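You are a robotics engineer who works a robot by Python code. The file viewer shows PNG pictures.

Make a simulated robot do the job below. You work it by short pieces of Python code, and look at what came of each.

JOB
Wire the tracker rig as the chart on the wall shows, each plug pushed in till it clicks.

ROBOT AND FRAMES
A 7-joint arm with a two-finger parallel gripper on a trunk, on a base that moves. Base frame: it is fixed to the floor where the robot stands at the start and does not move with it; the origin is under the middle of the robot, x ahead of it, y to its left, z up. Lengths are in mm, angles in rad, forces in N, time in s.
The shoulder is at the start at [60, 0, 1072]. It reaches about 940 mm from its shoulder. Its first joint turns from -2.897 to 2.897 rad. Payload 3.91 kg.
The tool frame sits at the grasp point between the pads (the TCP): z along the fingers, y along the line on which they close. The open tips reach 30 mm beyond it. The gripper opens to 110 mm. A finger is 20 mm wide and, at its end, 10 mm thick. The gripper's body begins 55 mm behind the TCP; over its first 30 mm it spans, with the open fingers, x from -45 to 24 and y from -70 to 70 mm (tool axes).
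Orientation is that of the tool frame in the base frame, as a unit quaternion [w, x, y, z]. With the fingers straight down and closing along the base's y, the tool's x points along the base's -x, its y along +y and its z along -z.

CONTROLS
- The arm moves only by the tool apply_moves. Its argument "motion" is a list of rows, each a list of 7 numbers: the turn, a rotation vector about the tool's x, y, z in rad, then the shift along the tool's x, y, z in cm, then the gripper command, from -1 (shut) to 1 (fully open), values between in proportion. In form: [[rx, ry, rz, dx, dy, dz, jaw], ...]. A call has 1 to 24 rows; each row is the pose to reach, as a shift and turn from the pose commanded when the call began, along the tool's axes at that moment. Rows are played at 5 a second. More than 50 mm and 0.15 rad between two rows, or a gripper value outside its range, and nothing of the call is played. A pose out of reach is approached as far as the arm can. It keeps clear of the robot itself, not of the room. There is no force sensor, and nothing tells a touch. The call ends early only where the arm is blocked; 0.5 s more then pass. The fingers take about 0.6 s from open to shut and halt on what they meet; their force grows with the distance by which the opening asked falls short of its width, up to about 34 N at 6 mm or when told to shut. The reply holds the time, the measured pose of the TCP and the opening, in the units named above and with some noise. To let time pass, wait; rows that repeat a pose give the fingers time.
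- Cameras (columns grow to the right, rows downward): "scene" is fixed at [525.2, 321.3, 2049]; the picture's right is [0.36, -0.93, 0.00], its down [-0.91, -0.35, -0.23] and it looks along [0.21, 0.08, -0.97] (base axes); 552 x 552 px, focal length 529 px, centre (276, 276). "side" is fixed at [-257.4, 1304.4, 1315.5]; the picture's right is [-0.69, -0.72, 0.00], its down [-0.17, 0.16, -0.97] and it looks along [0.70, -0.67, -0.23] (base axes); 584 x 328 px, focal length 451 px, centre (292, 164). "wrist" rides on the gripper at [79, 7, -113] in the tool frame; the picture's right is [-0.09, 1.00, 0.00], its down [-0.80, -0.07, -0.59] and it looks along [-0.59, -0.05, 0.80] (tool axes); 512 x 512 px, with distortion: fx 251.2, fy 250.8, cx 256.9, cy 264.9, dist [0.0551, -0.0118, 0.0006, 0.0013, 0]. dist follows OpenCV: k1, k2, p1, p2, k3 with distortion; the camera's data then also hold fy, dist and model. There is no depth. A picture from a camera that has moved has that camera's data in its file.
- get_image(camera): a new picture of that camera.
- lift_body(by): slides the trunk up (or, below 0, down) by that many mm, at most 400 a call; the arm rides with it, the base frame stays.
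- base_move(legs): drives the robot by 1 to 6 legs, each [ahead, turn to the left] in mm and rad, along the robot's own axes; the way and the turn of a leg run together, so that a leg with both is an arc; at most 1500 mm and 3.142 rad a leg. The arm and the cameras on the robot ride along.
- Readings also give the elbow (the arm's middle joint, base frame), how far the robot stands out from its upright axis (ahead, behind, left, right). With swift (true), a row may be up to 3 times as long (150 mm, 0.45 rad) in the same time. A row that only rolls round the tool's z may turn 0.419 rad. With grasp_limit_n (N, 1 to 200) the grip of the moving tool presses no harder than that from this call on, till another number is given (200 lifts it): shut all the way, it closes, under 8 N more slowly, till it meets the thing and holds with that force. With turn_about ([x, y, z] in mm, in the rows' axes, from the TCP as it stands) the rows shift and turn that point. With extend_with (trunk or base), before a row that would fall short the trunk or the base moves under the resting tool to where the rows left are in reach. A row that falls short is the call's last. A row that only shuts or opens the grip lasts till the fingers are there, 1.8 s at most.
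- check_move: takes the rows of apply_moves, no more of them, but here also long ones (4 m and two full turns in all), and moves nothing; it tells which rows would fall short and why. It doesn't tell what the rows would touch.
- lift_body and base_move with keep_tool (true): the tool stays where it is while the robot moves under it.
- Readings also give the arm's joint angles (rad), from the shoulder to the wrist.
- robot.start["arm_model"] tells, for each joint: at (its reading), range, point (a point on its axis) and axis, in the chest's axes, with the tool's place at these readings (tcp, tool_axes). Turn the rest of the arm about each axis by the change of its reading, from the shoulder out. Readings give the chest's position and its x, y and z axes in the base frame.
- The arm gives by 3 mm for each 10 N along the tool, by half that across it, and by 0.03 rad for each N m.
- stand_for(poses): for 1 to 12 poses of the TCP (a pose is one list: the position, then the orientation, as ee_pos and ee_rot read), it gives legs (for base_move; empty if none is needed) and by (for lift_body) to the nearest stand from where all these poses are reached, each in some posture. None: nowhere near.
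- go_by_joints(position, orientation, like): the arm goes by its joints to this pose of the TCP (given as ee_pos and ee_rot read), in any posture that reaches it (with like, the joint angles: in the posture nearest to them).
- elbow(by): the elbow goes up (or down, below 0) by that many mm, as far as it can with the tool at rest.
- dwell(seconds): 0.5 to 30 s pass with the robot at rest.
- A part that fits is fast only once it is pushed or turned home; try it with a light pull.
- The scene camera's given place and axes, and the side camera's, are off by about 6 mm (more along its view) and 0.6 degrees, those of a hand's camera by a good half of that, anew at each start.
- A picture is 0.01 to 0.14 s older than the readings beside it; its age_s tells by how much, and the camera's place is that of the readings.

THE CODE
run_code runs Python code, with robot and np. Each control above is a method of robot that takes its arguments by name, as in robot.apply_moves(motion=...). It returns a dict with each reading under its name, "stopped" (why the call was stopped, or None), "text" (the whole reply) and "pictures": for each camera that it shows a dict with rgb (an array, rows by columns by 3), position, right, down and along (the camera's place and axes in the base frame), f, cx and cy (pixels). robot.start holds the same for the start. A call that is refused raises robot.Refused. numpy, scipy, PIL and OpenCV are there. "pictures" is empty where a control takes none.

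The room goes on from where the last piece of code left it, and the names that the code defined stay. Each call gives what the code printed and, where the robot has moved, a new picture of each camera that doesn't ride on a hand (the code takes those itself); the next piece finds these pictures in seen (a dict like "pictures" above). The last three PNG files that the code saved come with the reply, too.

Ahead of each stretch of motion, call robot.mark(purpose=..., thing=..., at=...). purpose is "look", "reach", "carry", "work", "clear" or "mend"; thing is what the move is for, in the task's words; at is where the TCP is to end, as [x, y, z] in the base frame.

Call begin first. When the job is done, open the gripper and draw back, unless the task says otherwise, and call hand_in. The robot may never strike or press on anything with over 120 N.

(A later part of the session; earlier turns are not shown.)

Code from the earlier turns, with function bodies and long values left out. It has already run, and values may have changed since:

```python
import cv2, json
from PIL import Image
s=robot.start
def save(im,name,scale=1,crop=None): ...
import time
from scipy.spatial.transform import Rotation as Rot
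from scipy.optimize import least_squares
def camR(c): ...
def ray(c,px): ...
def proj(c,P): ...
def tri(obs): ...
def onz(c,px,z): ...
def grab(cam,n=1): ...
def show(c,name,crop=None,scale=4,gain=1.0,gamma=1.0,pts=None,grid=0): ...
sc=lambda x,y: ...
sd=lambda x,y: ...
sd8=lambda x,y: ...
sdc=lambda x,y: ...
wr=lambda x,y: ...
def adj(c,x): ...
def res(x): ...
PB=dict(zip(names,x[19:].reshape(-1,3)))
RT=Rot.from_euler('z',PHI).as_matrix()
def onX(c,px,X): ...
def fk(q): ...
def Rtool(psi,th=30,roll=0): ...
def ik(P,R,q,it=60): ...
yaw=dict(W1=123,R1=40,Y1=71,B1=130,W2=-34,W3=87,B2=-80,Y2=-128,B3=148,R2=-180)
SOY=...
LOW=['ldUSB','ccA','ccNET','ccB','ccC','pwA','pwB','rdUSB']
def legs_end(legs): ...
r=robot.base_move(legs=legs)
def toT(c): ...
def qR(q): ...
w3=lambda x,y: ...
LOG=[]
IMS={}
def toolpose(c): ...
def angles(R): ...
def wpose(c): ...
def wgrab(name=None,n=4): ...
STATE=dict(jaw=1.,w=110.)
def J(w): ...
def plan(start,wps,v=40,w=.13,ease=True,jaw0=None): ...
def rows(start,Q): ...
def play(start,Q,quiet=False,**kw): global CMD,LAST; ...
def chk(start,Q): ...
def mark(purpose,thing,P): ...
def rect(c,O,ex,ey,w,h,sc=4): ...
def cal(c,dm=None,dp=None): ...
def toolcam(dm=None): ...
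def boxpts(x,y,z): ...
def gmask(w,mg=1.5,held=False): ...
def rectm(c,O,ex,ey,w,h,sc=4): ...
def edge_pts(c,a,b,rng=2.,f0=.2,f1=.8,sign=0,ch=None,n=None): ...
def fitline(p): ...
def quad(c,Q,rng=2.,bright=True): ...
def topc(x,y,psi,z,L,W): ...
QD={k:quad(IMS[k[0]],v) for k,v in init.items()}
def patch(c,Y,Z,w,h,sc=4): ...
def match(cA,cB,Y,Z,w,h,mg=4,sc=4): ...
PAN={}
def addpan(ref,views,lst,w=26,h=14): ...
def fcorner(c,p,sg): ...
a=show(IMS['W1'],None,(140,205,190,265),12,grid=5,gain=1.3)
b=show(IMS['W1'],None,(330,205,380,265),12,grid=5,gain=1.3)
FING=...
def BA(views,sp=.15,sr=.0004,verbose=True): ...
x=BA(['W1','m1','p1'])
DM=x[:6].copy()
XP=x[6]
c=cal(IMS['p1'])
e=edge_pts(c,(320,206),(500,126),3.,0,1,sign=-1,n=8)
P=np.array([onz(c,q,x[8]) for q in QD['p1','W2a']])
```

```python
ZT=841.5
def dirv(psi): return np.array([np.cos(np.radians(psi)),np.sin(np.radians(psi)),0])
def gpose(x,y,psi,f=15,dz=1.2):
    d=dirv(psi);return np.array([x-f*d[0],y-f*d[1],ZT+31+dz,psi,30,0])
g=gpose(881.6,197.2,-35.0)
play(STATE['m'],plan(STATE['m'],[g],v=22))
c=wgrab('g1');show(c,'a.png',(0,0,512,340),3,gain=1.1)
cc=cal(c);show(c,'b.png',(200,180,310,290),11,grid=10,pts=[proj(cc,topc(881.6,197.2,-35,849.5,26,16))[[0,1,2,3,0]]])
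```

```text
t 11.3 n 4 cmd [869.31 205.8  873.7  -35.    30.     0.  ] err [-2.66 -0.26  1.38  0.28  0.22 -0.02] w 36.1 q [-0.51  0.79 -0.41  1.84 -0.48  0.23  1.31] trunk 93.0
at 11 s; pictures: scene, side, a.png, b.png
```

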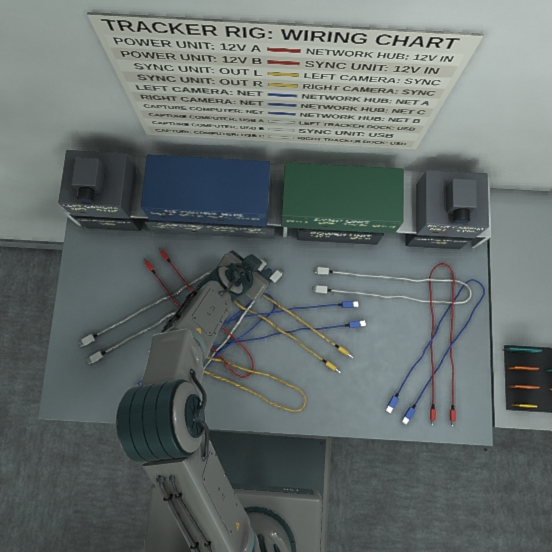

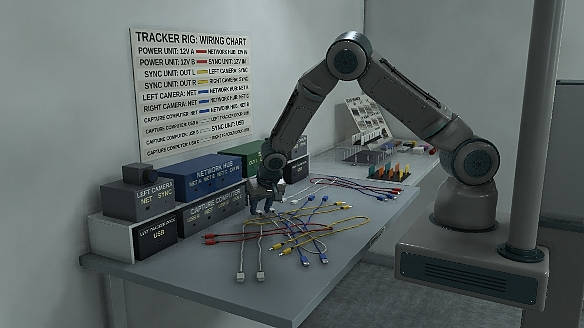

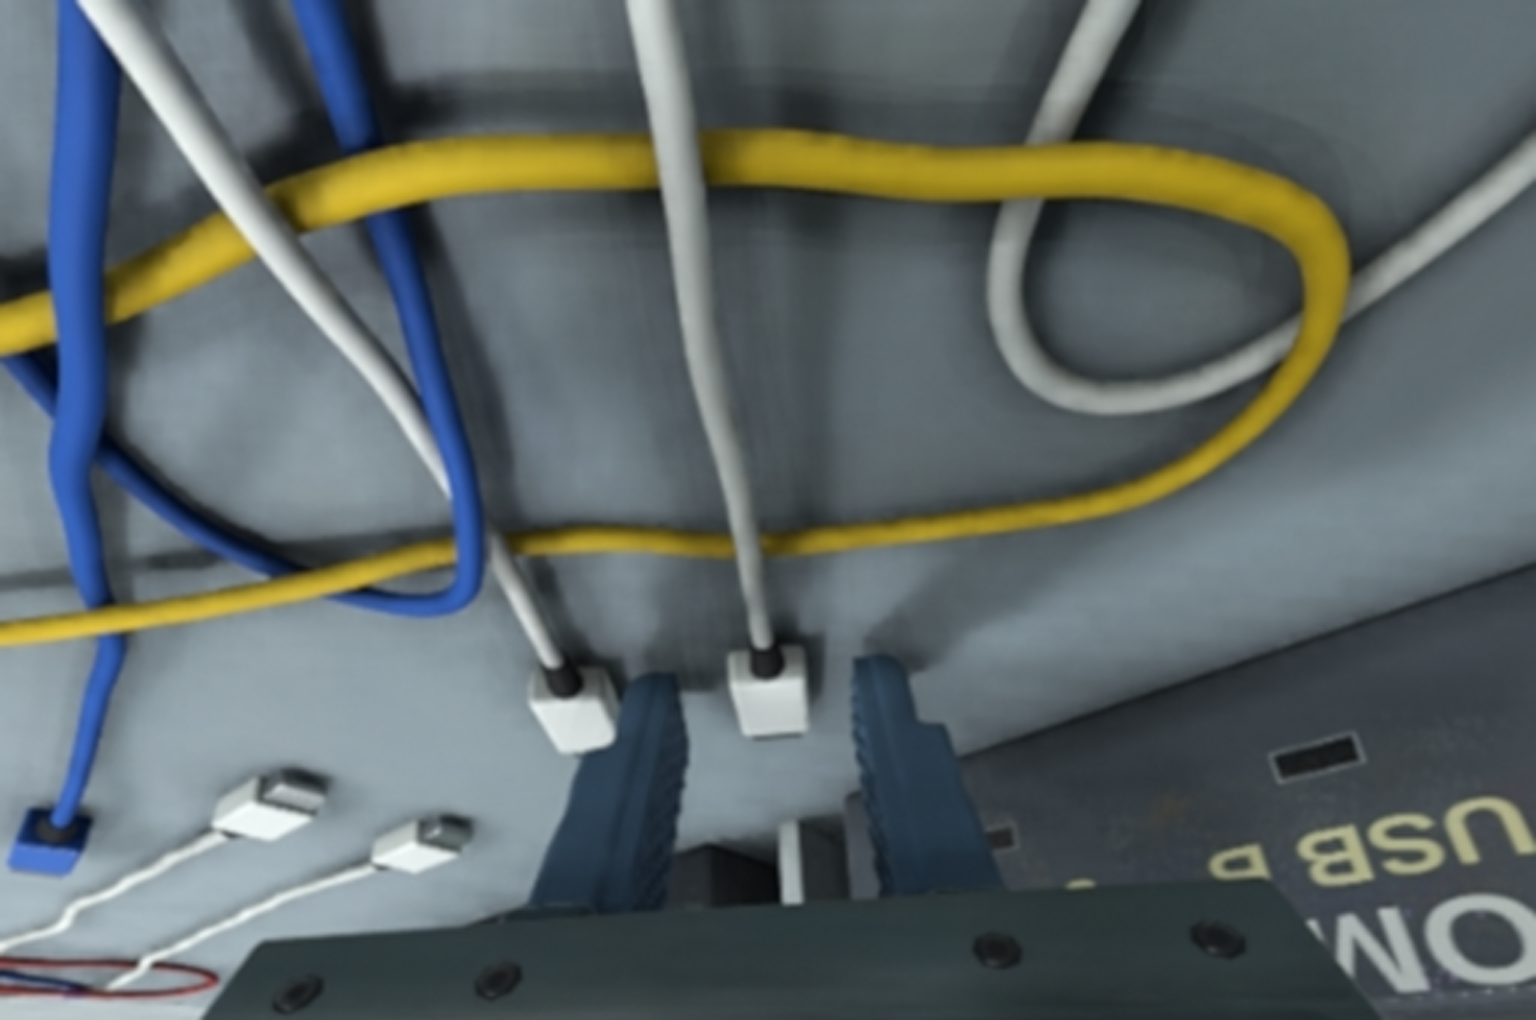

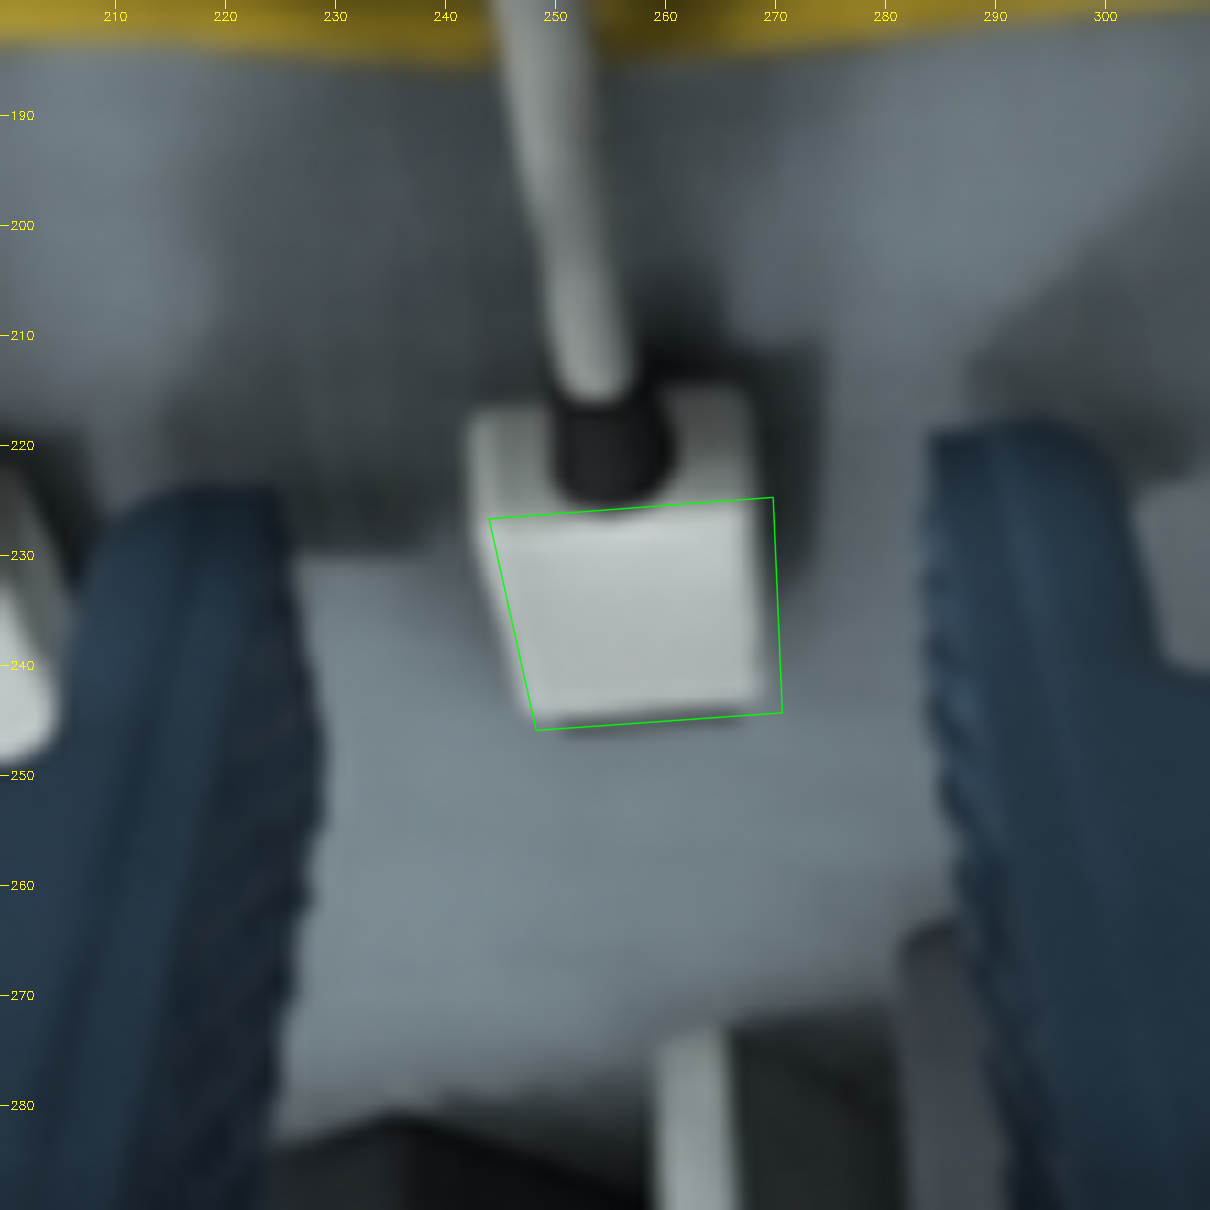

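```python
def fuse(c,l):
    pe=RT.T@np.array(l[0]);Re=RT.T@qR(l[1]);tp,tR=toolpose(c)
    c['tp']=(tp+pe)/2;c['tR']=Rot.from_matrix([tR,Re]).mean().as_matrix();c['pose']=np.r_[c['tp'],angles(c['tR'])];return c
D=[];E=[]
for rr,k in((s,'W0'),(r,'W1')): LOG.insert(0 if k=='W0' else 1,(rr['ee_pos'],rr['ee_rot'],IMS[k]['position'],camR(IMS[k]),np.zeros(6)))
for l in LOG: R=RT.T@qR(l[1]);D.append(R.T@(l[2]-RT.T@np.array(l[0])));E.append(R.T@l[3])
print(np.array(D),np.mean(D,0));MR=Rot.from_matrix(E).mean().as_matrix();print((Rot.from_matrix(MR).inv()*Rot.from_matrix(E)).as_rotvec()*1e3)
MP=np.array([78.7,7.3,-112.7])
for k,l in zip(['W0','W1','m1','p1','g1'],LOG): fuse(IMS[k],l);print(k,IMS[k]['pose'],l[4])
c=IMS['g1']
QD['g1','W2a']=quad(c,[(243,227),(268,224.7),(269,243.3),(247,245)],1.2)
QD['g1','W3b']=quad(c,[(89,280),(71,274),(86,266),(107,272)]);QD['g1','W3a']=quad(c,[(138,290.5),(123,286),(139,280),(153,285)])
addpan('p1',['g1'],[(284,868),(292,887),(284,870)],18,12)
print([k for k in PAN if 'g1' in PAN[k]])
x=BA(['W1','m1','p1','g1'],.55,.0012)
show(c,'a.png',(60,200,290,300),6,pts=[np.vstack([QD[k],QD[k][:1]]) for k in QD if k[0]=='g1'])
```

```text
[[  79.71    7.46 -110.84]
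 [  77.72    7.58 -112.  ]
 [  77.8     8.6  -113.13]
 [  78.41    7.96 -114.25]
 [  78.48    7.7  -114.48]] [  78.43    7.86 -112.94]
[[-2.01  0.86  0.44]
 [-0.83  0.33 -0.15]
 [ 0.98  0.87  0.24]
 [ 3.34 -0.35 -0.49]
 [-1.49 -1.7  -0.04]]
W0 [ 424.32 -223.58 1169.55  -17.58   -0.05    0.02] [0. 0. 0. 0. 0. 0.]
W1 [ 698.97   80.6  1169.38   -0.9     0.02    0.  ] [0. 0. 0. 0. 0. 0.]
m1 [ 790.25  159.3  1034.64  -12.15   27.9    -0.06] [ 790.  160. 1035.  -12.   28.    0.]
p1 [872.22 206.48 914.34 -33.92  30.17   0.33] [871. 206. 915. -34.  30.   0.]
g1 [866.82 205.43 874.11 -34.65  30.27   0.02] [869.31 205.8  873.7  -35.    30.     0.  ]
[('p1', 284, 868), ('p1', 284, 870)]
cost 17.431593658967827 243 dm [ 3.27  1.09 -1.45 -3.71  0.16 -0.12] +- [0.49 0.33 0.74 2.16 1.86 1.61]
XP,slope,ztop,L,W,fo [949.73   1.39 848.24  25.7   15.99   0.55  -0.35] +- [0.93 2.42 0.63 0.34 0.23 0.21 0.14]
W1 [ 0.19 -0.16 -0.06 -0.03 -0.21 -0.95]
m1 [-0.3  -0.23 -0.17 -0.19  0.22  0.05]
p1 [-0.48  0.19 -0.02  0.13  0.11  0.27]
g1 [ 0.79  0.19  0.26 -0.65 -0.01  0.39]
{'W2a': array([882.17, 196.34, -34.96]), 'W2b': array([858.85, 159.03, -38.86]), 'W3a': array([878.11,  50.59,  87.47]), 'W3b': array([834.31,  52.43,  87.34])}
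{(110.1, 1, 10): [0.38, 0.28], (110.1, -1, -10): [0.29, -0.01]}
at 11 s; pictures: a.png
```

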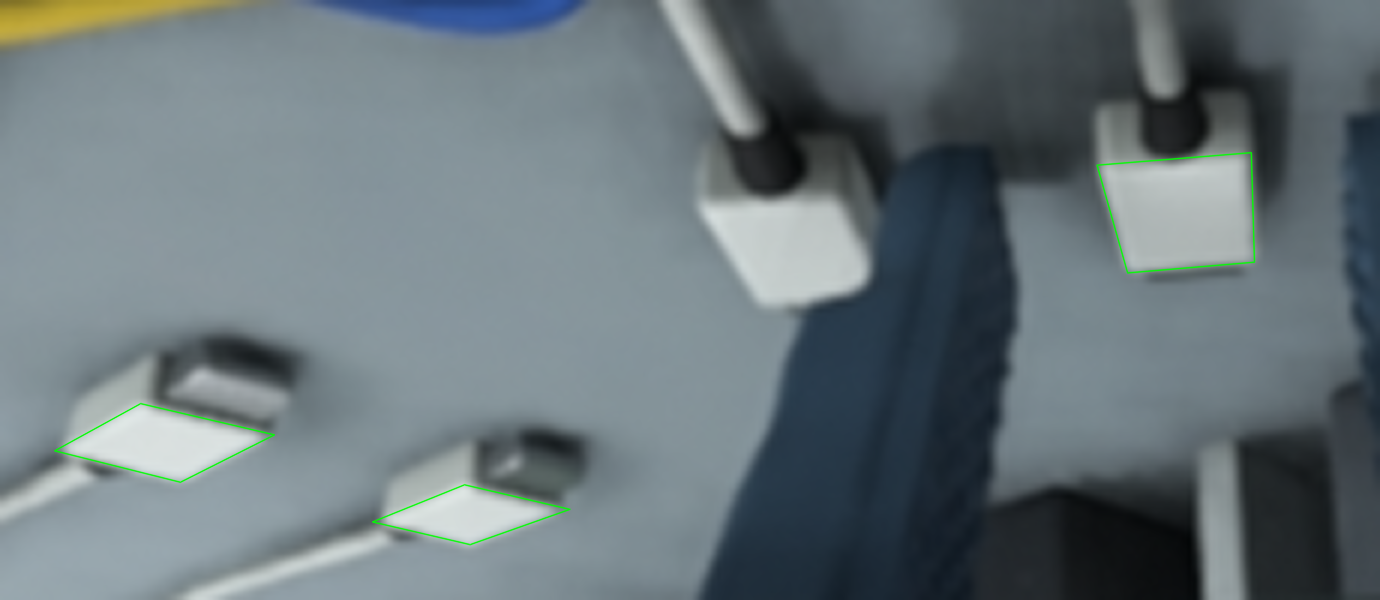

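```python
DM=x[:6].copy();XP=x[6];ZT=840.25
def applyBA(x,views):
    for i,v in enumerate(views):
        c=IMS[v];dp=x[13+6*i:19+6*i];c['bp']=c['tp']+dp[:3];c['bR']=Rot.from_rotvec(dp[3:]).as_matrix()@c['tR'];c['bpose']=np.r_[c['bp'],angles(c['bR'])]
applyBA(x,['W1','m1','p1','g1'])
def play(start,Q,name=None,K=None,n=4,**kw):
    global LAST,CMD,CUR
    Q=np.array(Q);nch=int(np.ceil(len(Q)/24));s0=np.array(start)
    for ch in np.array_split(Q,nch):
        LAST=robot.apply_moves(motion=rows(start,ch),**kw);start=ch[-1,:6];CMD=start.copy();STATE['jaw']=ch[-1,6]
        STATE['w']=LAST['gripper_width']
        if LAST['stopped']: print('STOPPED',LAST['stopped'],LAST['text']);break
    c=wgrab(name,n=n);l=(LAST['ee_pos'],LAST['ee_rot'],c['position'],camR(c),CMD.copy(),LAST['joint angles'],LAST['chest position']);LOG.append(l);fuse(c,l);CUR=c
    c['held']=STATE['jaw']<-.95;c['cmd']=CMD.copy();c['q']=np.array(LAST['joint angles'])
    m=c['pose'].copy();m[3]=CMD[3]+(m[3]-CMD[3]+180)%360-180;c['pose']=m
    if K is None: K=.6 if np.linalg.norm(CMD[:3]-s0[:3])>100 else .15
    STATE['m']=CMD+K*(m-CMD)
    print('t',LAST['t'],'n',len(Q),'cmd',CMD,'err',m-CMD,'w',LAST['gripper_width'],'q',np.array(LAST['joint angles']),'trunk',LAST['trunk travel left (down, up)'][1])
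    return c
st=IMS['g1']['bpose'].copy();print(st)
g=gpose(882.17,196.34,-35.0);print(g)
c=play(st,[np.r_[g,J(24)],np.r_[g,J(20)],np.r_[g,-1],np.r_[g,-1]],'h1')
show(c,'b.png',(200,180,310,290),11,grid=10)
```

```text
[867.61 205.62 874.37 -34.63  30.29  -0.01]
[869.88 204.94 872.45 -35.    30.     0.  ]
t 12.3 n 4 cmd [869.88 204.94 872.45 -35.    30.     0.  ] err [ 0.82 -0.49  1.25 -0.31 -0.15 -0.29] w 14.8 q [-0.5   0.79 -0.39  1.82 -0.48  0.25  1.3 ] trunk 93.0
at 13 s; pictures: scene, side, b.png
```

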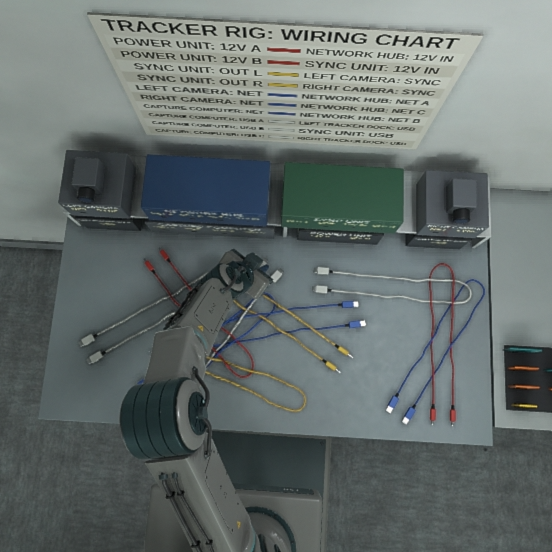

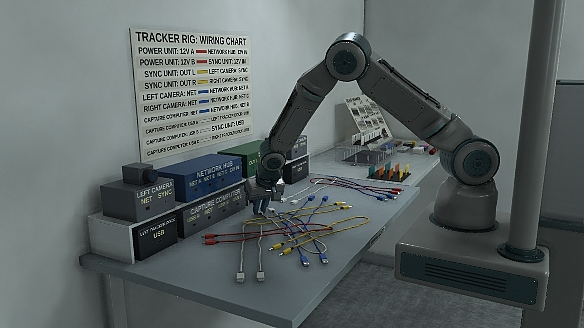

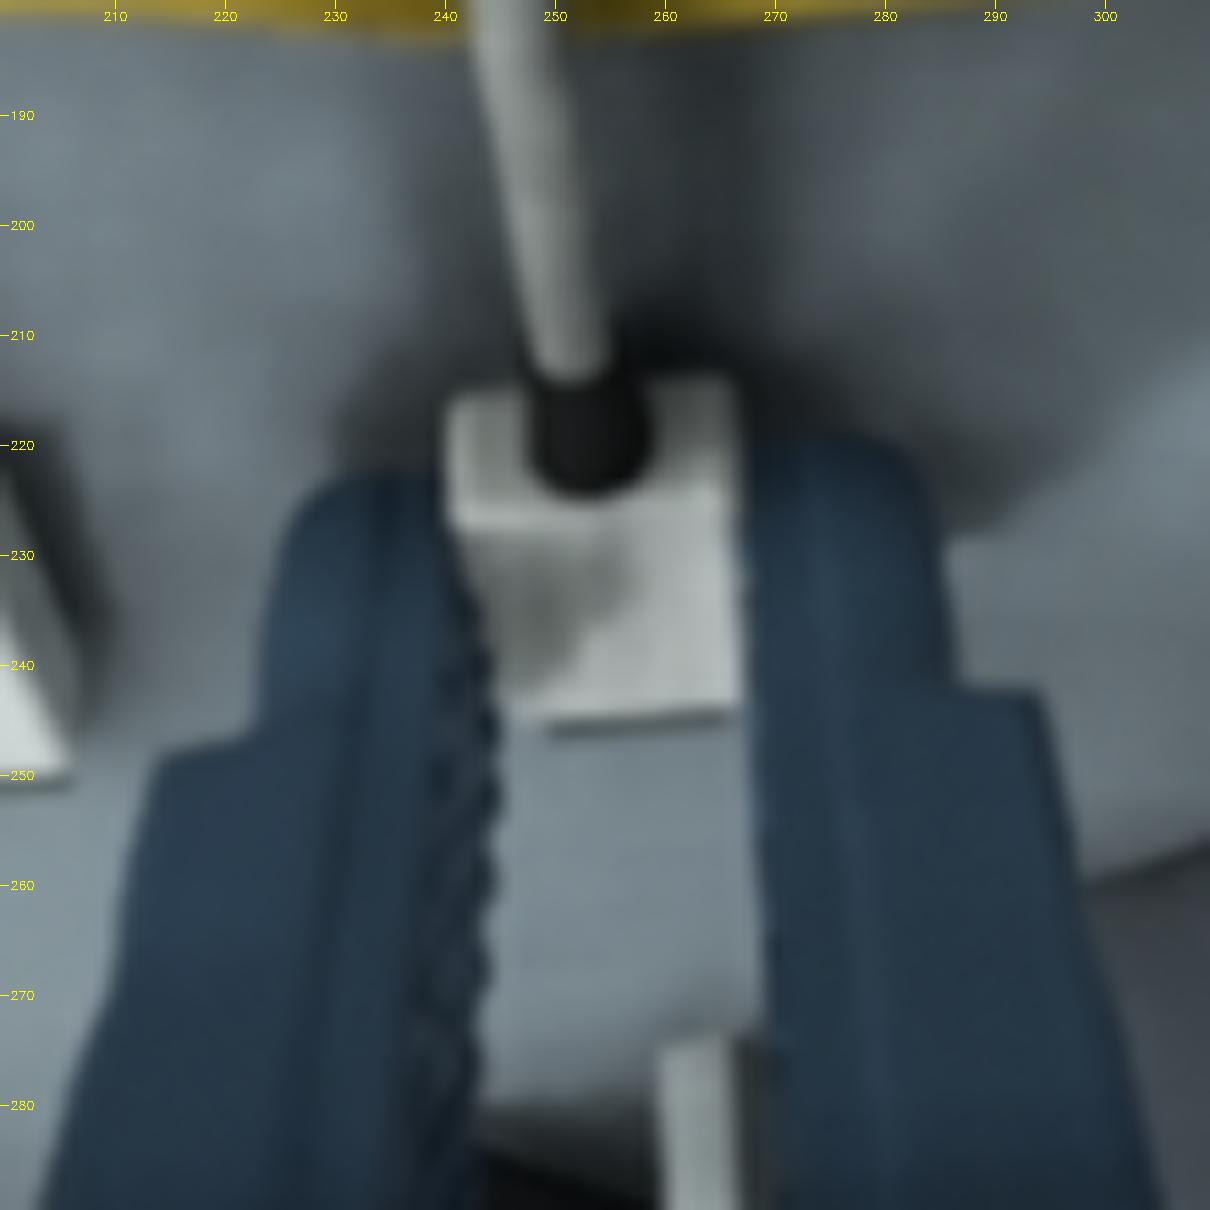

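```python
c=IMS['h1'];cc=cal(c)
PL=dict(zip(sorted({k[1] for k in QD}),x[-12:].reshape(-1,3)))
for k in('W3a','W3b'): QD['h1',k]=quad(c,proj(cc,topc(*PL[k],848.24,26,16)))
c['mask']=gmask(15,held=True)
addpan('p1',['h1'],[(284,868),(284,870)],18,12)
addpan('g1',['h1'],[(284,867),(292,884)],18,11)
VIEWS=['W1','m1','p1','g1','h1']
x=BA(VIEWS,.55,.0012);applyBA(x,VIEWS);DM=x[:6].copy();XP=x[6]
for k in VIEWS: print(k,IMS[k]['bpose'])
def bcam(c): return cal(dict(c,tp=c['bp'],tR=c['bR'])) if 'bp' in c else cal(c)
a=[]
for k in['m1','p1','g1','h1']:
    im,m=rectm(bcam(IMS[k]),[XP,298,877],[0,-1,0],[0,0,-1],30,20,20);a.append(im)
show(np.vstack([np.hstack(a[:2]),np.hstack(a[2:])]),'a.png',scale=1,gain=1.8)
cb=bcam(c)
show(c,'b.png',(230,200,280,255),20,grid=5,gain=1.2,pts=[proj(cb,topc(*PL['W2a'],x[8]-h,26,16))[[0,1,2,3,0]] for h in(0,8)])
```

```text
cost 33.04371960961551 281 dm [ 3.23  1.03 -1.29 -3.96  0.55 -0.47] +- [0.47 0.32 0.73 1.96 1.82 1.58]
XP,slope,ztop,L,W,fo [949.4    0.81 848.49  25.73  16.01   0.51  -0.36] +- [0.81 2.3  0.65 0.33 0.21 0.21 0.14]
W1 [ 0.17 -0.09 -0.1   0.06 -0.14 -0.85]
m1 [-0.45 -0.11 -0.06  0.05  0.16 -0.02]
p1 [-0.66  0.3   0.23  0.59 -0.09 -0.01]
g1 [ 0.72  0.23  0.48 -0.4  -0.08 -0.18]
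h1 [ 0.18 -0.33 -0.64 -1.41  0.48  1.34]
{'W2a': array([882.03, 196.44, -34.95]), 'W2b': array([858.73, 159.17, -38.85]), 'W3a': array([877.97,  50.83,  87.26]), 'W3b': array([834.23,  52.7 ,  87.14])}
{(('p1', 284, 868), 'g1'): [0.27, 0.11], (('p1', 284, 868), 'h1'): [-0.44, -0.13], (('p1', 284, 870), 'g1'): [0.28, 0.13], (('p1', 284, 870), 'h1'): [-0.44, -0.11], (('g1', 284, 867), 'g1'): [-0.2, -0.06], (('g1', 292, 884), 'g1'): [-0.24, -0.1], (('g1', 292, 884), 'h1'): [0.2, 0.1], (36.1, -1, 10): [-0.08, -0.2], (110.1, 1, 10): [0.41, 0.32], (110.1, -1, -10): [0.25, -0.04]}
W1 [ 699.14   80.51 1169.28   -0.95    0.03    0.01]
m1 [ 789.8   159.19 1034.58  -12.15   27.89   -0.06]
p1 [871.56 206.78 914.57 -33.92  30.16   0.36]
g1 [867.54 205.65 874.59 -34.66  30.29  -0.  ]
h1 [870.88 204.12 873.06 -35.23  29.87  -0.37]
at 13 s; pictures: a.png, b.png
```

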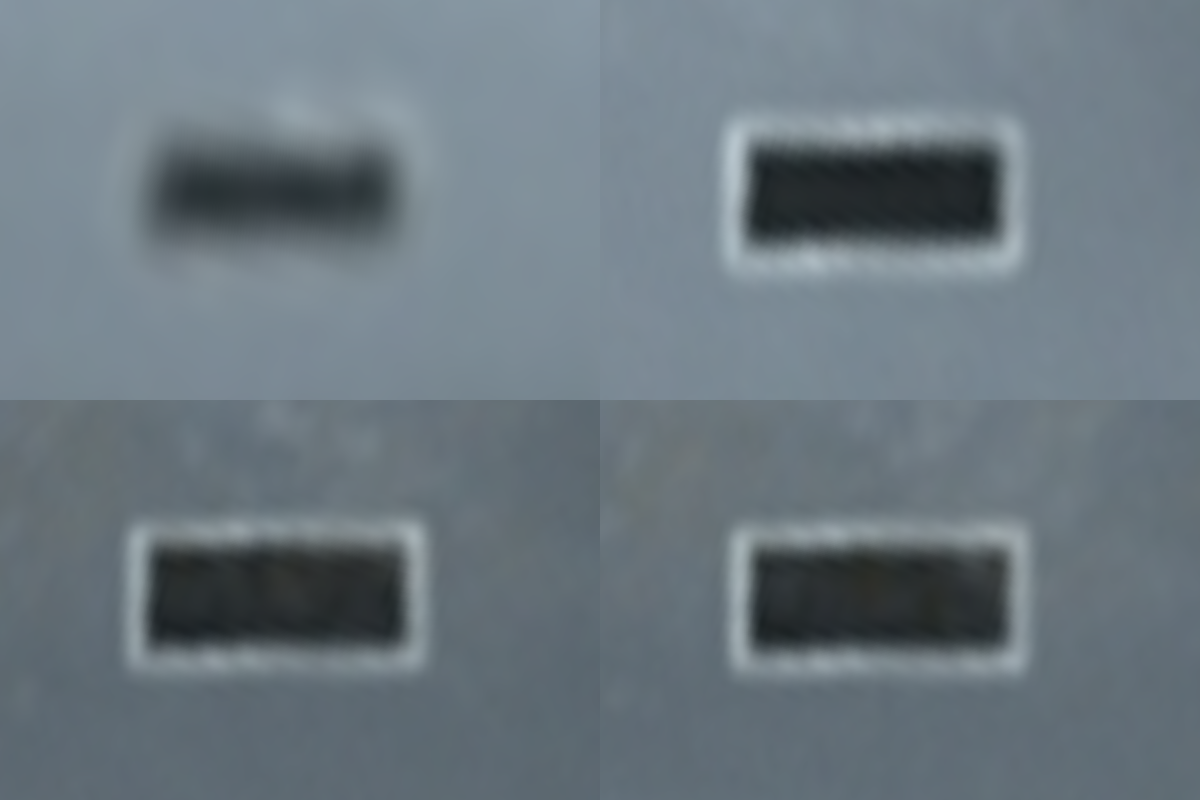

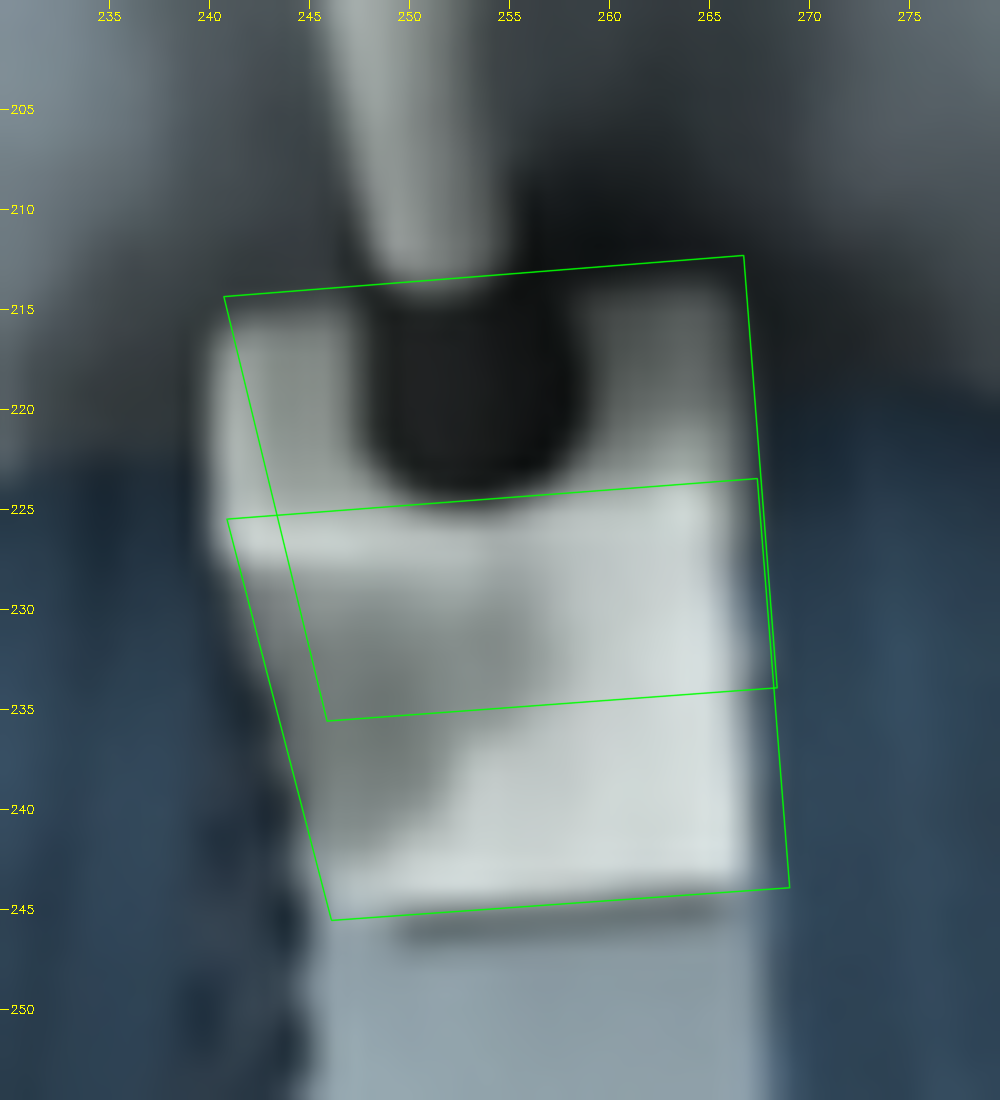

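```python
st=IMS['h1']['bpose'].copy()
tg=[907,284.2,895.8,0,29.9,0]
mark('carry','white cable plug to CAPTURE COMPUTER: USB B',tg)
c=play(st,plan(st,[[871,204,900,-35,30,0],[890,284,900,0,30,0],tg],v=30,w=.11),'i1')
show(c,'a.png',(0,0,512,340),3,gain=1.1)
show(c,'b.png',(215,200,300,290),13,grid=5,gain=1.2)
```

```text
t 14.8 n 8 cmd [907.  284.2 895.8   0.   29.9   0. ] err [-1.76 -0.59 -0.7   0.16  0.16  0.04] w 14.8 q [-0.23  0.74  0.    1.75 -0.65  0.18  0.83] trunk 93.0
at 15 s; pictures: scene, side, a.png, b.png
```

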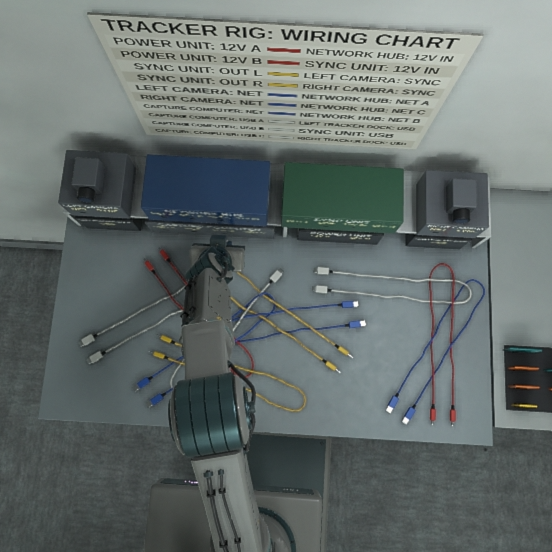

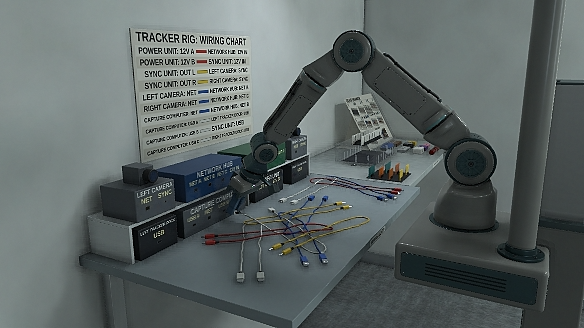

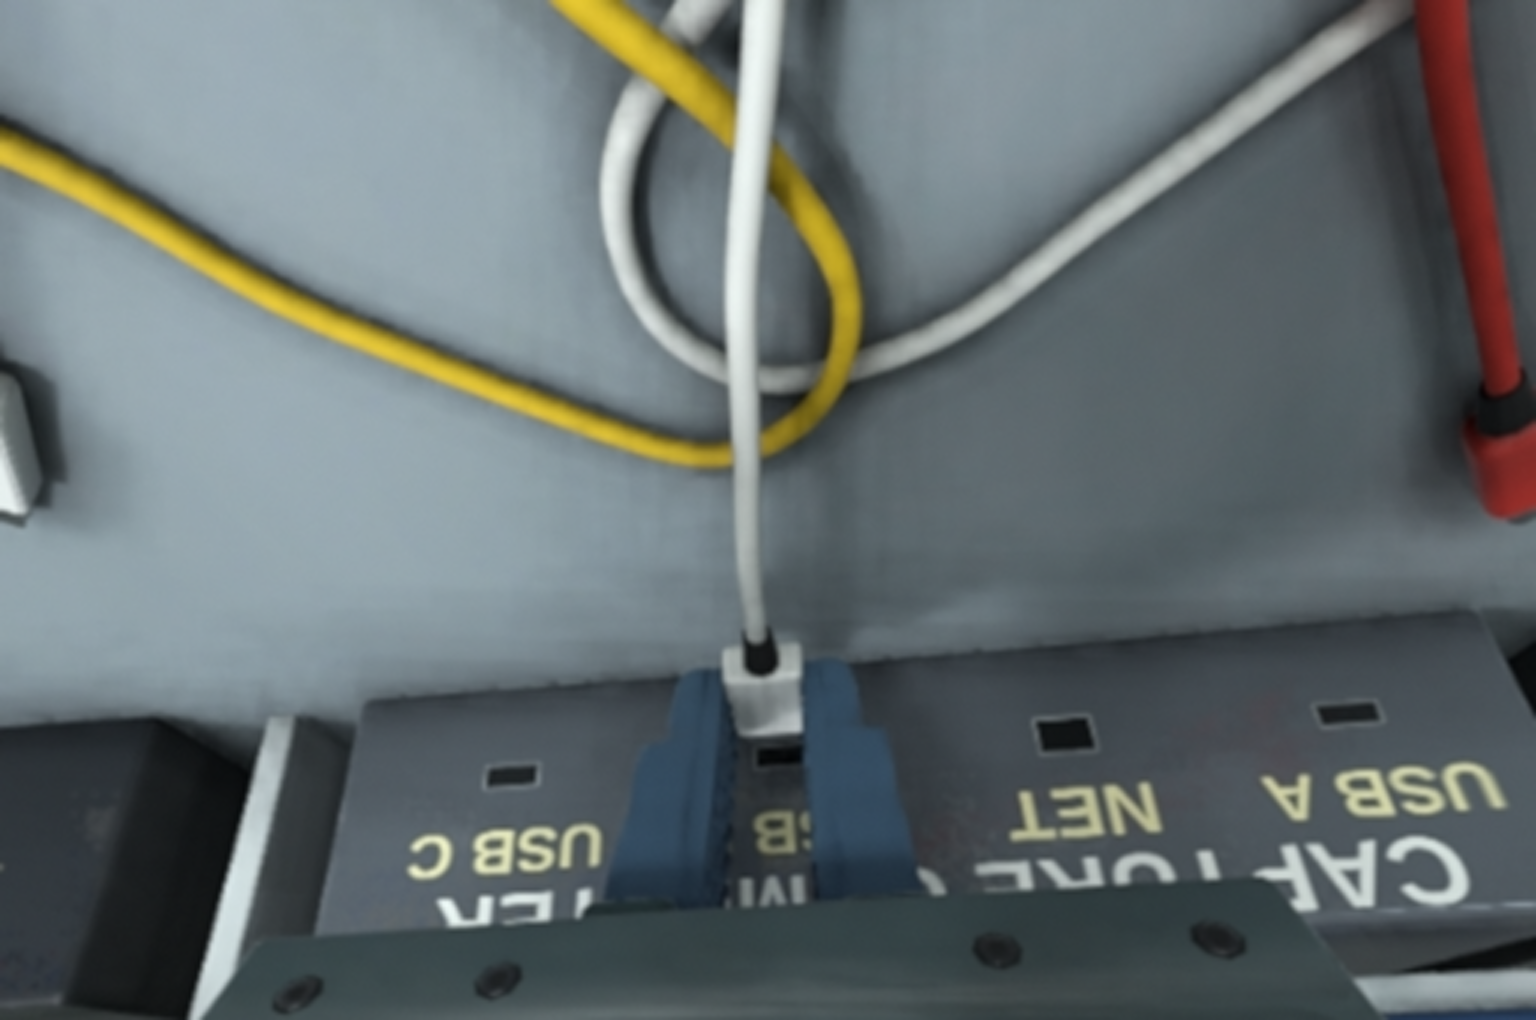

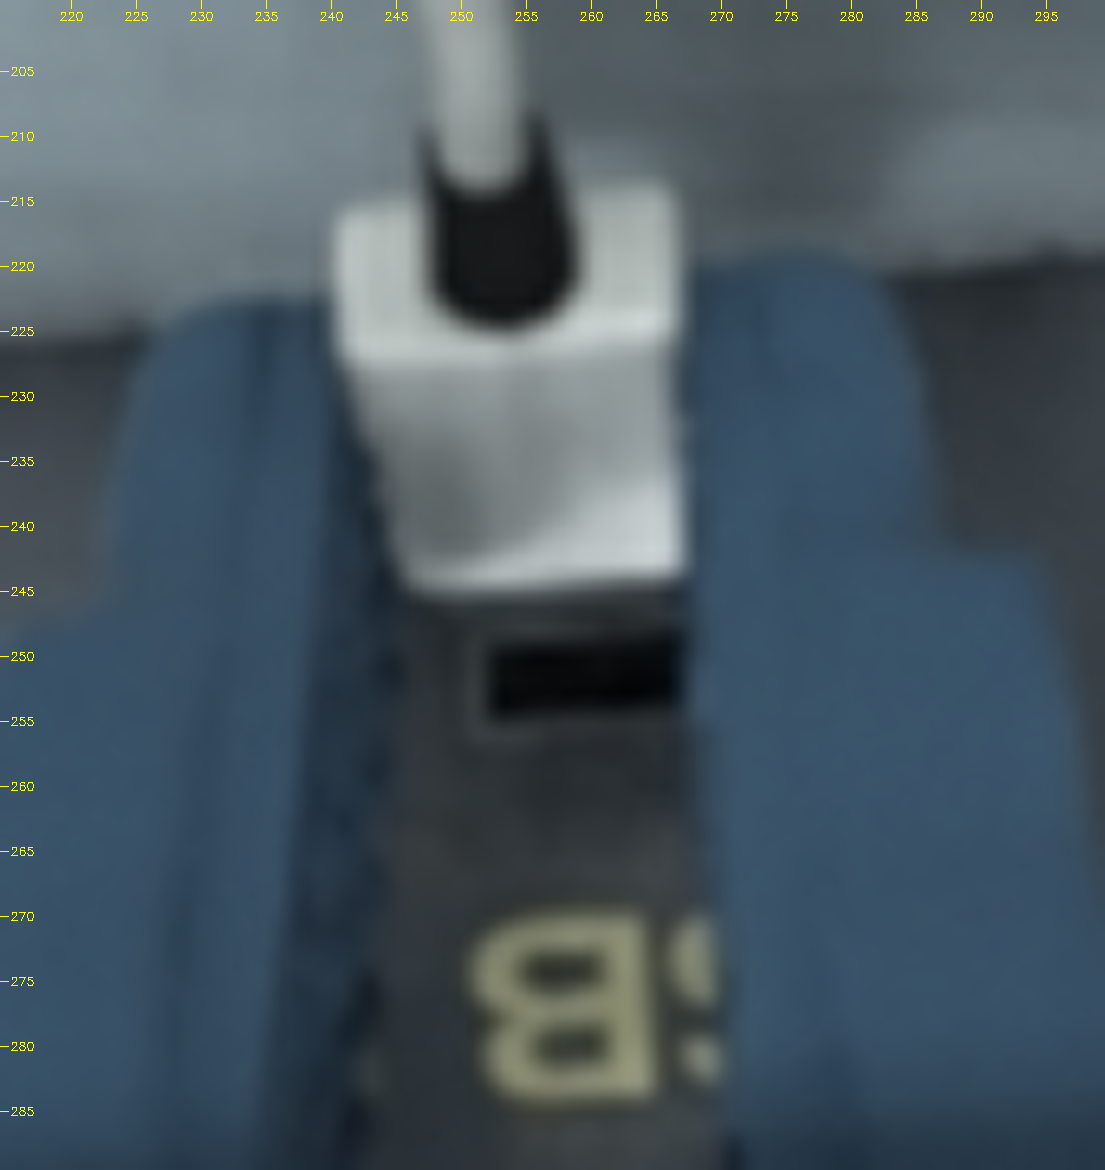

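```python
from scipy.special import erf
KIND=dict(lcNET='n',lcSYNC='s',hubA='n',hubB='n',hubC='n',hub12='p',syL='s',syUSB='u',sy12='p',syR='s',rcNET='n',rcSYNC='s',ldUSB='u',ccA='u',ccNET='n',ccB='u',ccC='u',pwA='p',pwB='p',rdUSB='u')
SDIM=dict(u=(12.8,5.1),n=(12.4,8.8),p=(6.0,6.0),s=(4.0,4.0))
SOY.update(pwA=64,pwB=-26,ccA=420,ccC=214,ccB=284.2,hub12=224,syL=119,syUSB=59,sy12=-1,syR=-61,rcNET=-176,rcSYNC=-236,rdUSB=-206,hubC=284,hubB=344,hubA=404)
SOC={k:np.array([SOY[k],867.2 if k in LOW else 963.2]) for k in KIND}
def rays(c,px):
    K=np.array([[c['f'],0,c['cx']],[0,c['fy'],c['cy']],[0,0,1]]);n=cv2.undistortPoints(np.array(px,float).reshape(-1,1,2),K,np.array(c['dist'])).reshape(-1,2)
    return np.c_[n,np.ones(len(n))]@camR(c).T
def hmask(w,front=247.5):
    m=gmask(w,mg=0.9);tc=toolcam()
    cv2.fillConvexPoly(m,np.array([[225,0],[280,0],[280,int(front)-2],[235,int(front)+1]],np.int32),0)
    return m
def fitsock(c,k,cam=None,free=False,p0=None,rng=2.):
    cam=cam or bcam(c);kd=KIND[k];w,h=SDIM[kd];Y,Z=SOC[k] if p0 is None else p0
    if 'mask' not in c: c['mask']=hmask(c['w']) if c.get('held') else gmask(c['w'])
    q=(np.array([XP,Y,Z])-cam['position'])@camR(cam)
    if q[2]<.6*np.linalg.norm(q): return None
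    B=proj(cam,[[XP,Y+a*(w/2+4),Z+b*(h/2+4)] for a in(-1,1) for b in(-1,1)]);lo=np.floor(B.min(0)).astype(int);hi=np.ceil(B.max(0)).astype(int)
    if lo.min()<2 or hi.max()>509: return None
    U,V=np.meshgrid(np.arange(lo[0],hi[0]+1),np.arange(lo[1],hi[1]+1));U=U.ravel();V=V.ravel()
    d=rays(cam,np.c_[U,V]);P=cam['position']+d*((XP-cam['position'][0])/d[:,:1])
    ins=(abs(P[:,1]-Y)<w/2+4)&(abs(P[:,2]-Z)<h/2+4);ok=ins&(c['mask'][V,U]>0)
    frac=ok.sum()/ins.sum()
    if frac<.4 or ok.sum()<20: return None
    P=P[ok];I=c['f32'][V[ok],U[ok]];p=proj(cam,[[XP,Y,Z],[XP,Y+1,Z],[XP,Y,Z+1]]);Ji=np.linalg.inv((p[1:]-p[0]).T);sy,sz=np.linalg.norm(Ji,axis=1)*.75*1.414
    def shp(y,z,w,h):
        if kd in'un': return .25*(erf((w/2-y)/sy)+erf((w/2+y)/sy))*(erf((h/2-z)/sz)+erf((h/2+z)/sz))
        r=np.hypot(y,z)+1e-6;sg=np.hypot(sy*y/r,sz*z/r)+1e-3;return .5*(erf((w/2-r)/sg)+erf((w/2+r)/sg))
    def f(v,co=False):
        y=P[:,1]-v[0];z=P[:,2]-v[1];ww,hh=(v[2],v[3]) if free else(w,h)
        A=np.c_[np.ones(len(y)),y,z,shp(y,z,ww+2,hh+2),shp(y,z,ww,hh)];b=np.linalg.lstsq(A,I,rcond=None)[0]
        return b if co else (A@b-I).ravel()
    best=min(((np.sum(f([Y+a,Z+b,w,h])**2) if f([Y+a,Z+b,w,h],True)[4].mean()<0 else 1e18,a,b) for a in np.arange(-rng,rng+.1,.5) for b in np.arange(-rng,rng+.1,.5)))
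    o=least_squares(f,[Y+best[1],Z+best[2]]+([w,h] if free else []));con=-f(o.x,True)[4].mean()
    return dict(yz=o.x,px=proj(cam,[XP,*o.x[:2]]),rms=float(np.sqrt(np.mean(o.fun**2))),con=float(con),frac=float(frac),sc=1.06/max(sy,sz))
VIEWS=['W1','m1','p1','g1','h1','i1']
for v in VIEWS:
    for k in KIND:
        o=fitsock(IMS[v],k,free=(v=='i1' and k!='ccB'))
        if o: print(v,k,o['yz'],'rms %.1f con %.0f frac %.2f sc %.2f'%(o['rms'],o['con'],o['frac'],o['sc']))
```

```text
W1 hubA [405.11 963.  ] rms 2.8 con 75 frac 0.73 sc 0.44
W1 ccA [419.29 867.22] rms 1.7 con 47 frac 1.00 sc 0.32
W1 ccC [214.27 867.22] rms 1.2 con 69 frac 1.00 sc 0.30
W1 pwA [ 62.9 866.8] rms 0.9 con -1 frac 1.00 sc 0.29
W1 pwB [-26.17 867.56] rms 1.4 con 40 frac 1.00 sc 0.29
m1 hubB [345.13 963.1 ] rms 3.0 con 78 frac 1.00 sc 0.88
m1 hubC [284.91 963.27] rms 2.8 con 77 frac 1.00 sc 0.83
m1 hub12 [224.68 963.44] rms 2.1 con 74 frac 1.00 sc 0.78
m1 syL [119.35 963.68] rms 1.6 con 75 frac 1.00 sc 0.71
m1 syR [-61.06 964.18] rms 2.2 con 62 frac 1.00 sc 0.58
m1 rcNET [-176.16  964.48] rms 3.3 con 106 frac 1.00 sc 0.49
m1 rcSYNC [-236.46  964.73] rms 1.2 con 39 frac 1.00 sc 0.45
m1 ccNET [354.48 867.36] rms 3.7 con 62 frac 1.00 sc 0.68
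m1 ccB [284.37 867.31] rms 2.5 con 70 frac 1.00 sc 0.63
m1 ccC [214.46 867.57] rms 2.3 con 83 frac 1.00 sc 0.60
m1 pwA [ 63.98 868.04] rms 1.8 con 74 frac 0.99 sc 0.54
m1 pwB [-25.81 868.32] rms 1.8 con 74 frac 1.00 sc 0.51
m1 rdUSB [-205.65  868.78] rms 1.4 con 58 frac 1.00 sc 0.42
p1 ccB [284.33 867.31] rms 2.5 con 87 frac 1.00 sc 1.28
p1 ccC [214.01 867.51] rms 2.1 con 54 frac 0.55 sc 1.03
p1 pwB [-26.09 868.46] rms 1.8 con 61 frac 1.00 sc 0.40
g1 ccB [284.21 867.21] rms 2.5 con 66 frac 1.00 sc 1.55
h1 ccB [284.06 867.08] rms 2.7 con 69 frac 1.00 sc 1.60
h1 ccC [213.76 867.37] rms 4.5 con 55 frac 1.00 sc 1.24
i1 ccA [420.46 867.23  12.76   4.91] rms 1.8 con 73 frac 1.00 sc 1.25
i1 ccNET [355.35 867.35  12.47   8.53] rms 2.8 con 85 frac 1.00 sc 1.21
i1 ccB [285.03 867.48] rms 2.2 con 45 frac 0.52 sc 1.17
i1 ccC [215.05 867.57  12.67   5.31] rms 2.4 con 88 frac 1.00 sc 1.16
at 15 s; pictures: none, as the robot has not moved
```

```python
from scipy.sparse import lil_matrix
SOB={}
def addsock(v,only=None,verbose=False,rng=2.):
    for k in (only or KIND):
        o=fitsock(IMS[v],k,rng=rng)
        if o and o['con']>25 and o['rms']<max(4.,.055*o['con']) and o['frac']>.5 and o['sc']>.35:
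            SOB[v,k]=(o['px'],.12/o['frac']**2*(1 if o['sc']>.7 else 1.5))
            if verbose: print('  ',k,o['yz']-SOC[k],'rms %.1f con %.0f frac %.2f sc %.2f'%(o['rms'],o['con'],o['frac'],o['sc']))
        elif o and verbose: print('  rej',k,o['yz']-SOC[k],'rms %.1f con %.0f frac %.2f sc %.2f'%(o['rms'],o['con'],o['frac'],o['sc']))
SDIM.update(u=(12.7,5.1),n=(12.4,8.6))
SOC['pwA'][1]=868;SOC['pwB'][1]=868.3
for v in VIEWS: addsock(v)
SLOPE=0.;ZTOP=848.3
def BA(views,sp=.55,sr=.0013,verbose=False):
    global DM,XP,SLOPE,ZTOP,PL
    pk=[k for k in PAN if sum(v in views for v in PAN[k])>1 and abs(k[2]-868)>5];pl=sorted({k[1] for k in QD if k[0] in views});sk=sorted({k[1] for k in SOB if k[0] in views});nv=len(views)
    o1=15+6*nv;o2=o1+2*len(pk);o3=o2+2*len(sk)
    x0=np.r_[DM,XP,0,ZTOP,26,16,0,0,867.3,963.3,np.zeros(6*nv),np.ravel([k[1:] for k in pk]),np.ravel([SOC[k] for k in sk]),np.ravel([PL[k] for k in pl])]
    def f(x,det=False):
        dm=x[:6];C={v:cal(IMS[v],dm,x[15+6*i:21+6*i]) for i,v in enumerate(views)};r=[];D={}
        for i,k in enumerate(pk):
            Y,Z=x[o1+2*i:o1+2*i+2]
            for v,px in PAN[k].items():
                if v in C: e=proj(C[v],[x[6]+x[7]*(Y-170)/1000,Y,Z])-px;r+=list(e/.2);D[k,v]=e
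        for (v,k),(px,sg) in SOB.items():
            if v in C:
                i=sk.index(k);Y,Z=x[o2+2*i:o2+2*i+2];e=proj(C[v],[x[6]+x[7]*(Y-170)/1000,Y,Z])-px;r+=list(e/sg);D[k,v]=e
        for i,k in enumerate(sk): r.append((x[o2+2*i+1]-x[13 if k in LOW else 14])/.15)
        for (v,k),Q in QD.items():
            if v in C:
                i=pl.index(k);e=(proj(C[v],topc(*x[o3+3*i:o3+3*i+3],*x[8:11]))-Q);r+=list(e.mean(0)/.25)+list(e.ravel()/.8);D[k,v]=e.mean(0)
        tc=toolcam(dm)
        for w,sg,fx,px in FING: e=proj(tc,[fx*(1+x[12]/10),sg*(w/2+x[11]),30])-px;r+=list(e/[.3,.4]);D[w,sg,fx]=e
        r+=list(dm[:3]/3)+list(dm[3:]/.006)+[x[7]/3,x[11]/.5,x[12]/.5]
        for i in range(nv): r+=list(x[15+6*i:18+6*i]/sp)+list(x[18+6*i:21+6*i]/sr)
        return D if det else np.array(r)
    o=least_squares(f,x0,loss='soft_l1',x_scale='jac',max_nfev=25,ftol=1e-5);x=o.x;sd_=np.sqrt(np.diag(np.linalg.pinv(o.jac.T@o.jac)))
    print('cost',round(o.cost,1),len(o.fun),'dm',x[:6]*[1,1,1,1e3,1e3,1e3],'+-',sd_[:6]*[1,1,1,1e3,1e3,1e3]);print('XP,slope,ztop,L,W,fo,fx,zl,zu',x[6:15],'+-',sd_[6:15])
    DM=x[:6].copy();XP=x[6];SLOPE=x[7]/1000;ZTOP=x[8];PL.update(zip(pl,x[o3:].reshape(-1,3)))
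    for k in SOC: SOC[k][1]=x[13 if k in LOW else 14]
    for i,k in enumerate(sk): SOC[k]=x[o2+2*i:o2+2*i+2].copy()
    for i,v in enumerate(views):
        c=IMS[v];dp=x[15+6*i:21+6*i];c['bp']=c['tp']+dp[:3];c['bR']=Rot.from_rotvec(dp[3:]).as_matrix()@c['tR'];c['bpose']=np.r_[c['bp'],angles(c['bR'])]
        if verbose: print(v,dp*[1,1,1,1e3,1e3,1e3],c['bpose'])
    if verbose: print({k:np.round(v,2).tolist() for k,v in f(x,True).items() if np.abs(v).max()>.3});print({k:SOC[k].round(1).tolist() for k in sk})
    return x
t0=time.time();x=BA(VIEWS,verbose=True);print(time.time()-t0)
def rearmeas(c,W=16):
    L=edge_pts(c,(240.2,217),(240.2,225),2,0,1,ch=[1,0,0]);R=edge_pts(c,(266.8,216),(266.8,224),2,0,1,ch=[1,0,0])
    b1=edge_pts(c,(242,215.3),(245,215),2,0,1,sign=1);b2=edge_pts(c,(260,213.8),(264,213.5),2,0,1,sign=1);fr=edge_pts(c,(252,245),(263,244.2),2,0,1,sign=-1)
    return [e[:,:2].mean(0) for e in(L,R,b1,b2,fr)]
for v in('h1','i1'): print(v,rearmeas(IMS[v]))
h=IMS['h1'];Cw=np.r_[PL['W2a'][:2],ZTOP-4];Ct=h['bR'].T@(Cw-h['bp']);ax=h['bR'].T@dirv(h['bpose'][3]);print(Ct,ax)
m=rearmeas(IMS['i1']);o_,d_=ray(toolcam(),(m[0]+m[1])/2);rear=Ct-12*ax;print('lat',o_+d_*((rear-o_)@d_))
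c=IMS['i1'];Ct[1]=(o_+d_*((rear-o_)@d_))[1];print('tip',c['bp']+c['bR']@(Ct+19.5*ax),'axis',c['bR']@ax*57.3,SOC['ccB'])
```

```text
cost 22.4 324 dm [ 3.16  0.94 -1.92 -1.68  0.86  1.  ] +- [0.43 0.3  0.68 1.72 1.7  1.15]
XP,slope,ztop,L,W,fo,fx,zl,zu [948.92  -0.2  848.37  25.7   16.03   0.63  -0.34 867.73 963.68] +- [0.72 1.9  0.58 0.33 0.21 0.2  0.14 0.57 0.51]
W1 [ 0.28 -0.06 -0.07 -0.01 -0.4  -0.6 ] [ 699.25   80.53 1169.32   -0.93    0.05    0.  ]
m1 [-0.36 -0.26 -0.03  0.39  0.15  0.07] [ 789.89  159.04 1034.61  -12.14   27.89   -0.04]
p1 [-0.69  0.28  0.12  0.7   0.2  -0.2 ] [871.53 206.76 914.45 -33.93  30.14   0.36]
g1 [ 0.48  0.41  0.5  -0.23 -0.29  0.03] [867.3  205.84 874.61 -34.65  30.29   0.01]
h1 [ 0.03  0.06 -0.52 -1.07  0.47  0.69] [870.73 204.51 873.18 -35.27  29.86  -0.36]
i1 [ 0.09 -0.45 -0.01 -0.08 -0.01 -0.16] [905.33 283.16 895.09   0.15  30.06   0.03]
{('ccC', 'p1'): [0.34, -0.07], ('W2a', 'g1'): [0.07, -0.35], (110.1, -1, -10): [0.33, 0.09]}
{'ccA': [419.9, 867.7], 'ccB': [284.6, 867.7], 'ccC': [214.7, 867.7], 'ccNET': [354.8, 867.8], 'hub12': [224.7, 963.7], 'hubA': [404.9, 963.7], 'hubB': [345.1, 963.7], 'hubC': [284.9, 963.7], 'pwA': [64.2, 867.7], 'pwB': [-25.8, 867.8], 'rcNET': [-176.2, 963.7], 'rcSYNC': [-236.6, 963.7], 'rdUSB': [-205.7, 867.7], 'syL': [119.4, 963.7], 'syR': [-61.0, 963.7]}
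9.63673448562622
h1 [array([240.18, 221.  ]), array([266.54, 220.  ]), array([243.52, 215.35]), array([262.01, 213.82]), array([257.48, 244.32])]
i1 [array([240.42, 221.  ]), array([266.68, 220.  ]), array([243.53, 215.42]), array([262.03, 214.05]), array([257.49, 244.44])]
[ 2.58  0.15 31.75] [-0.87 -0.    0.5 ]
lat [12.36 -0.03 25.45]
tip [938.49 283.23 866.39] axis [57.3   0.15  0.19] [284.62 867.68]
at 15 s; pictures: none, as the robot has not moved
```

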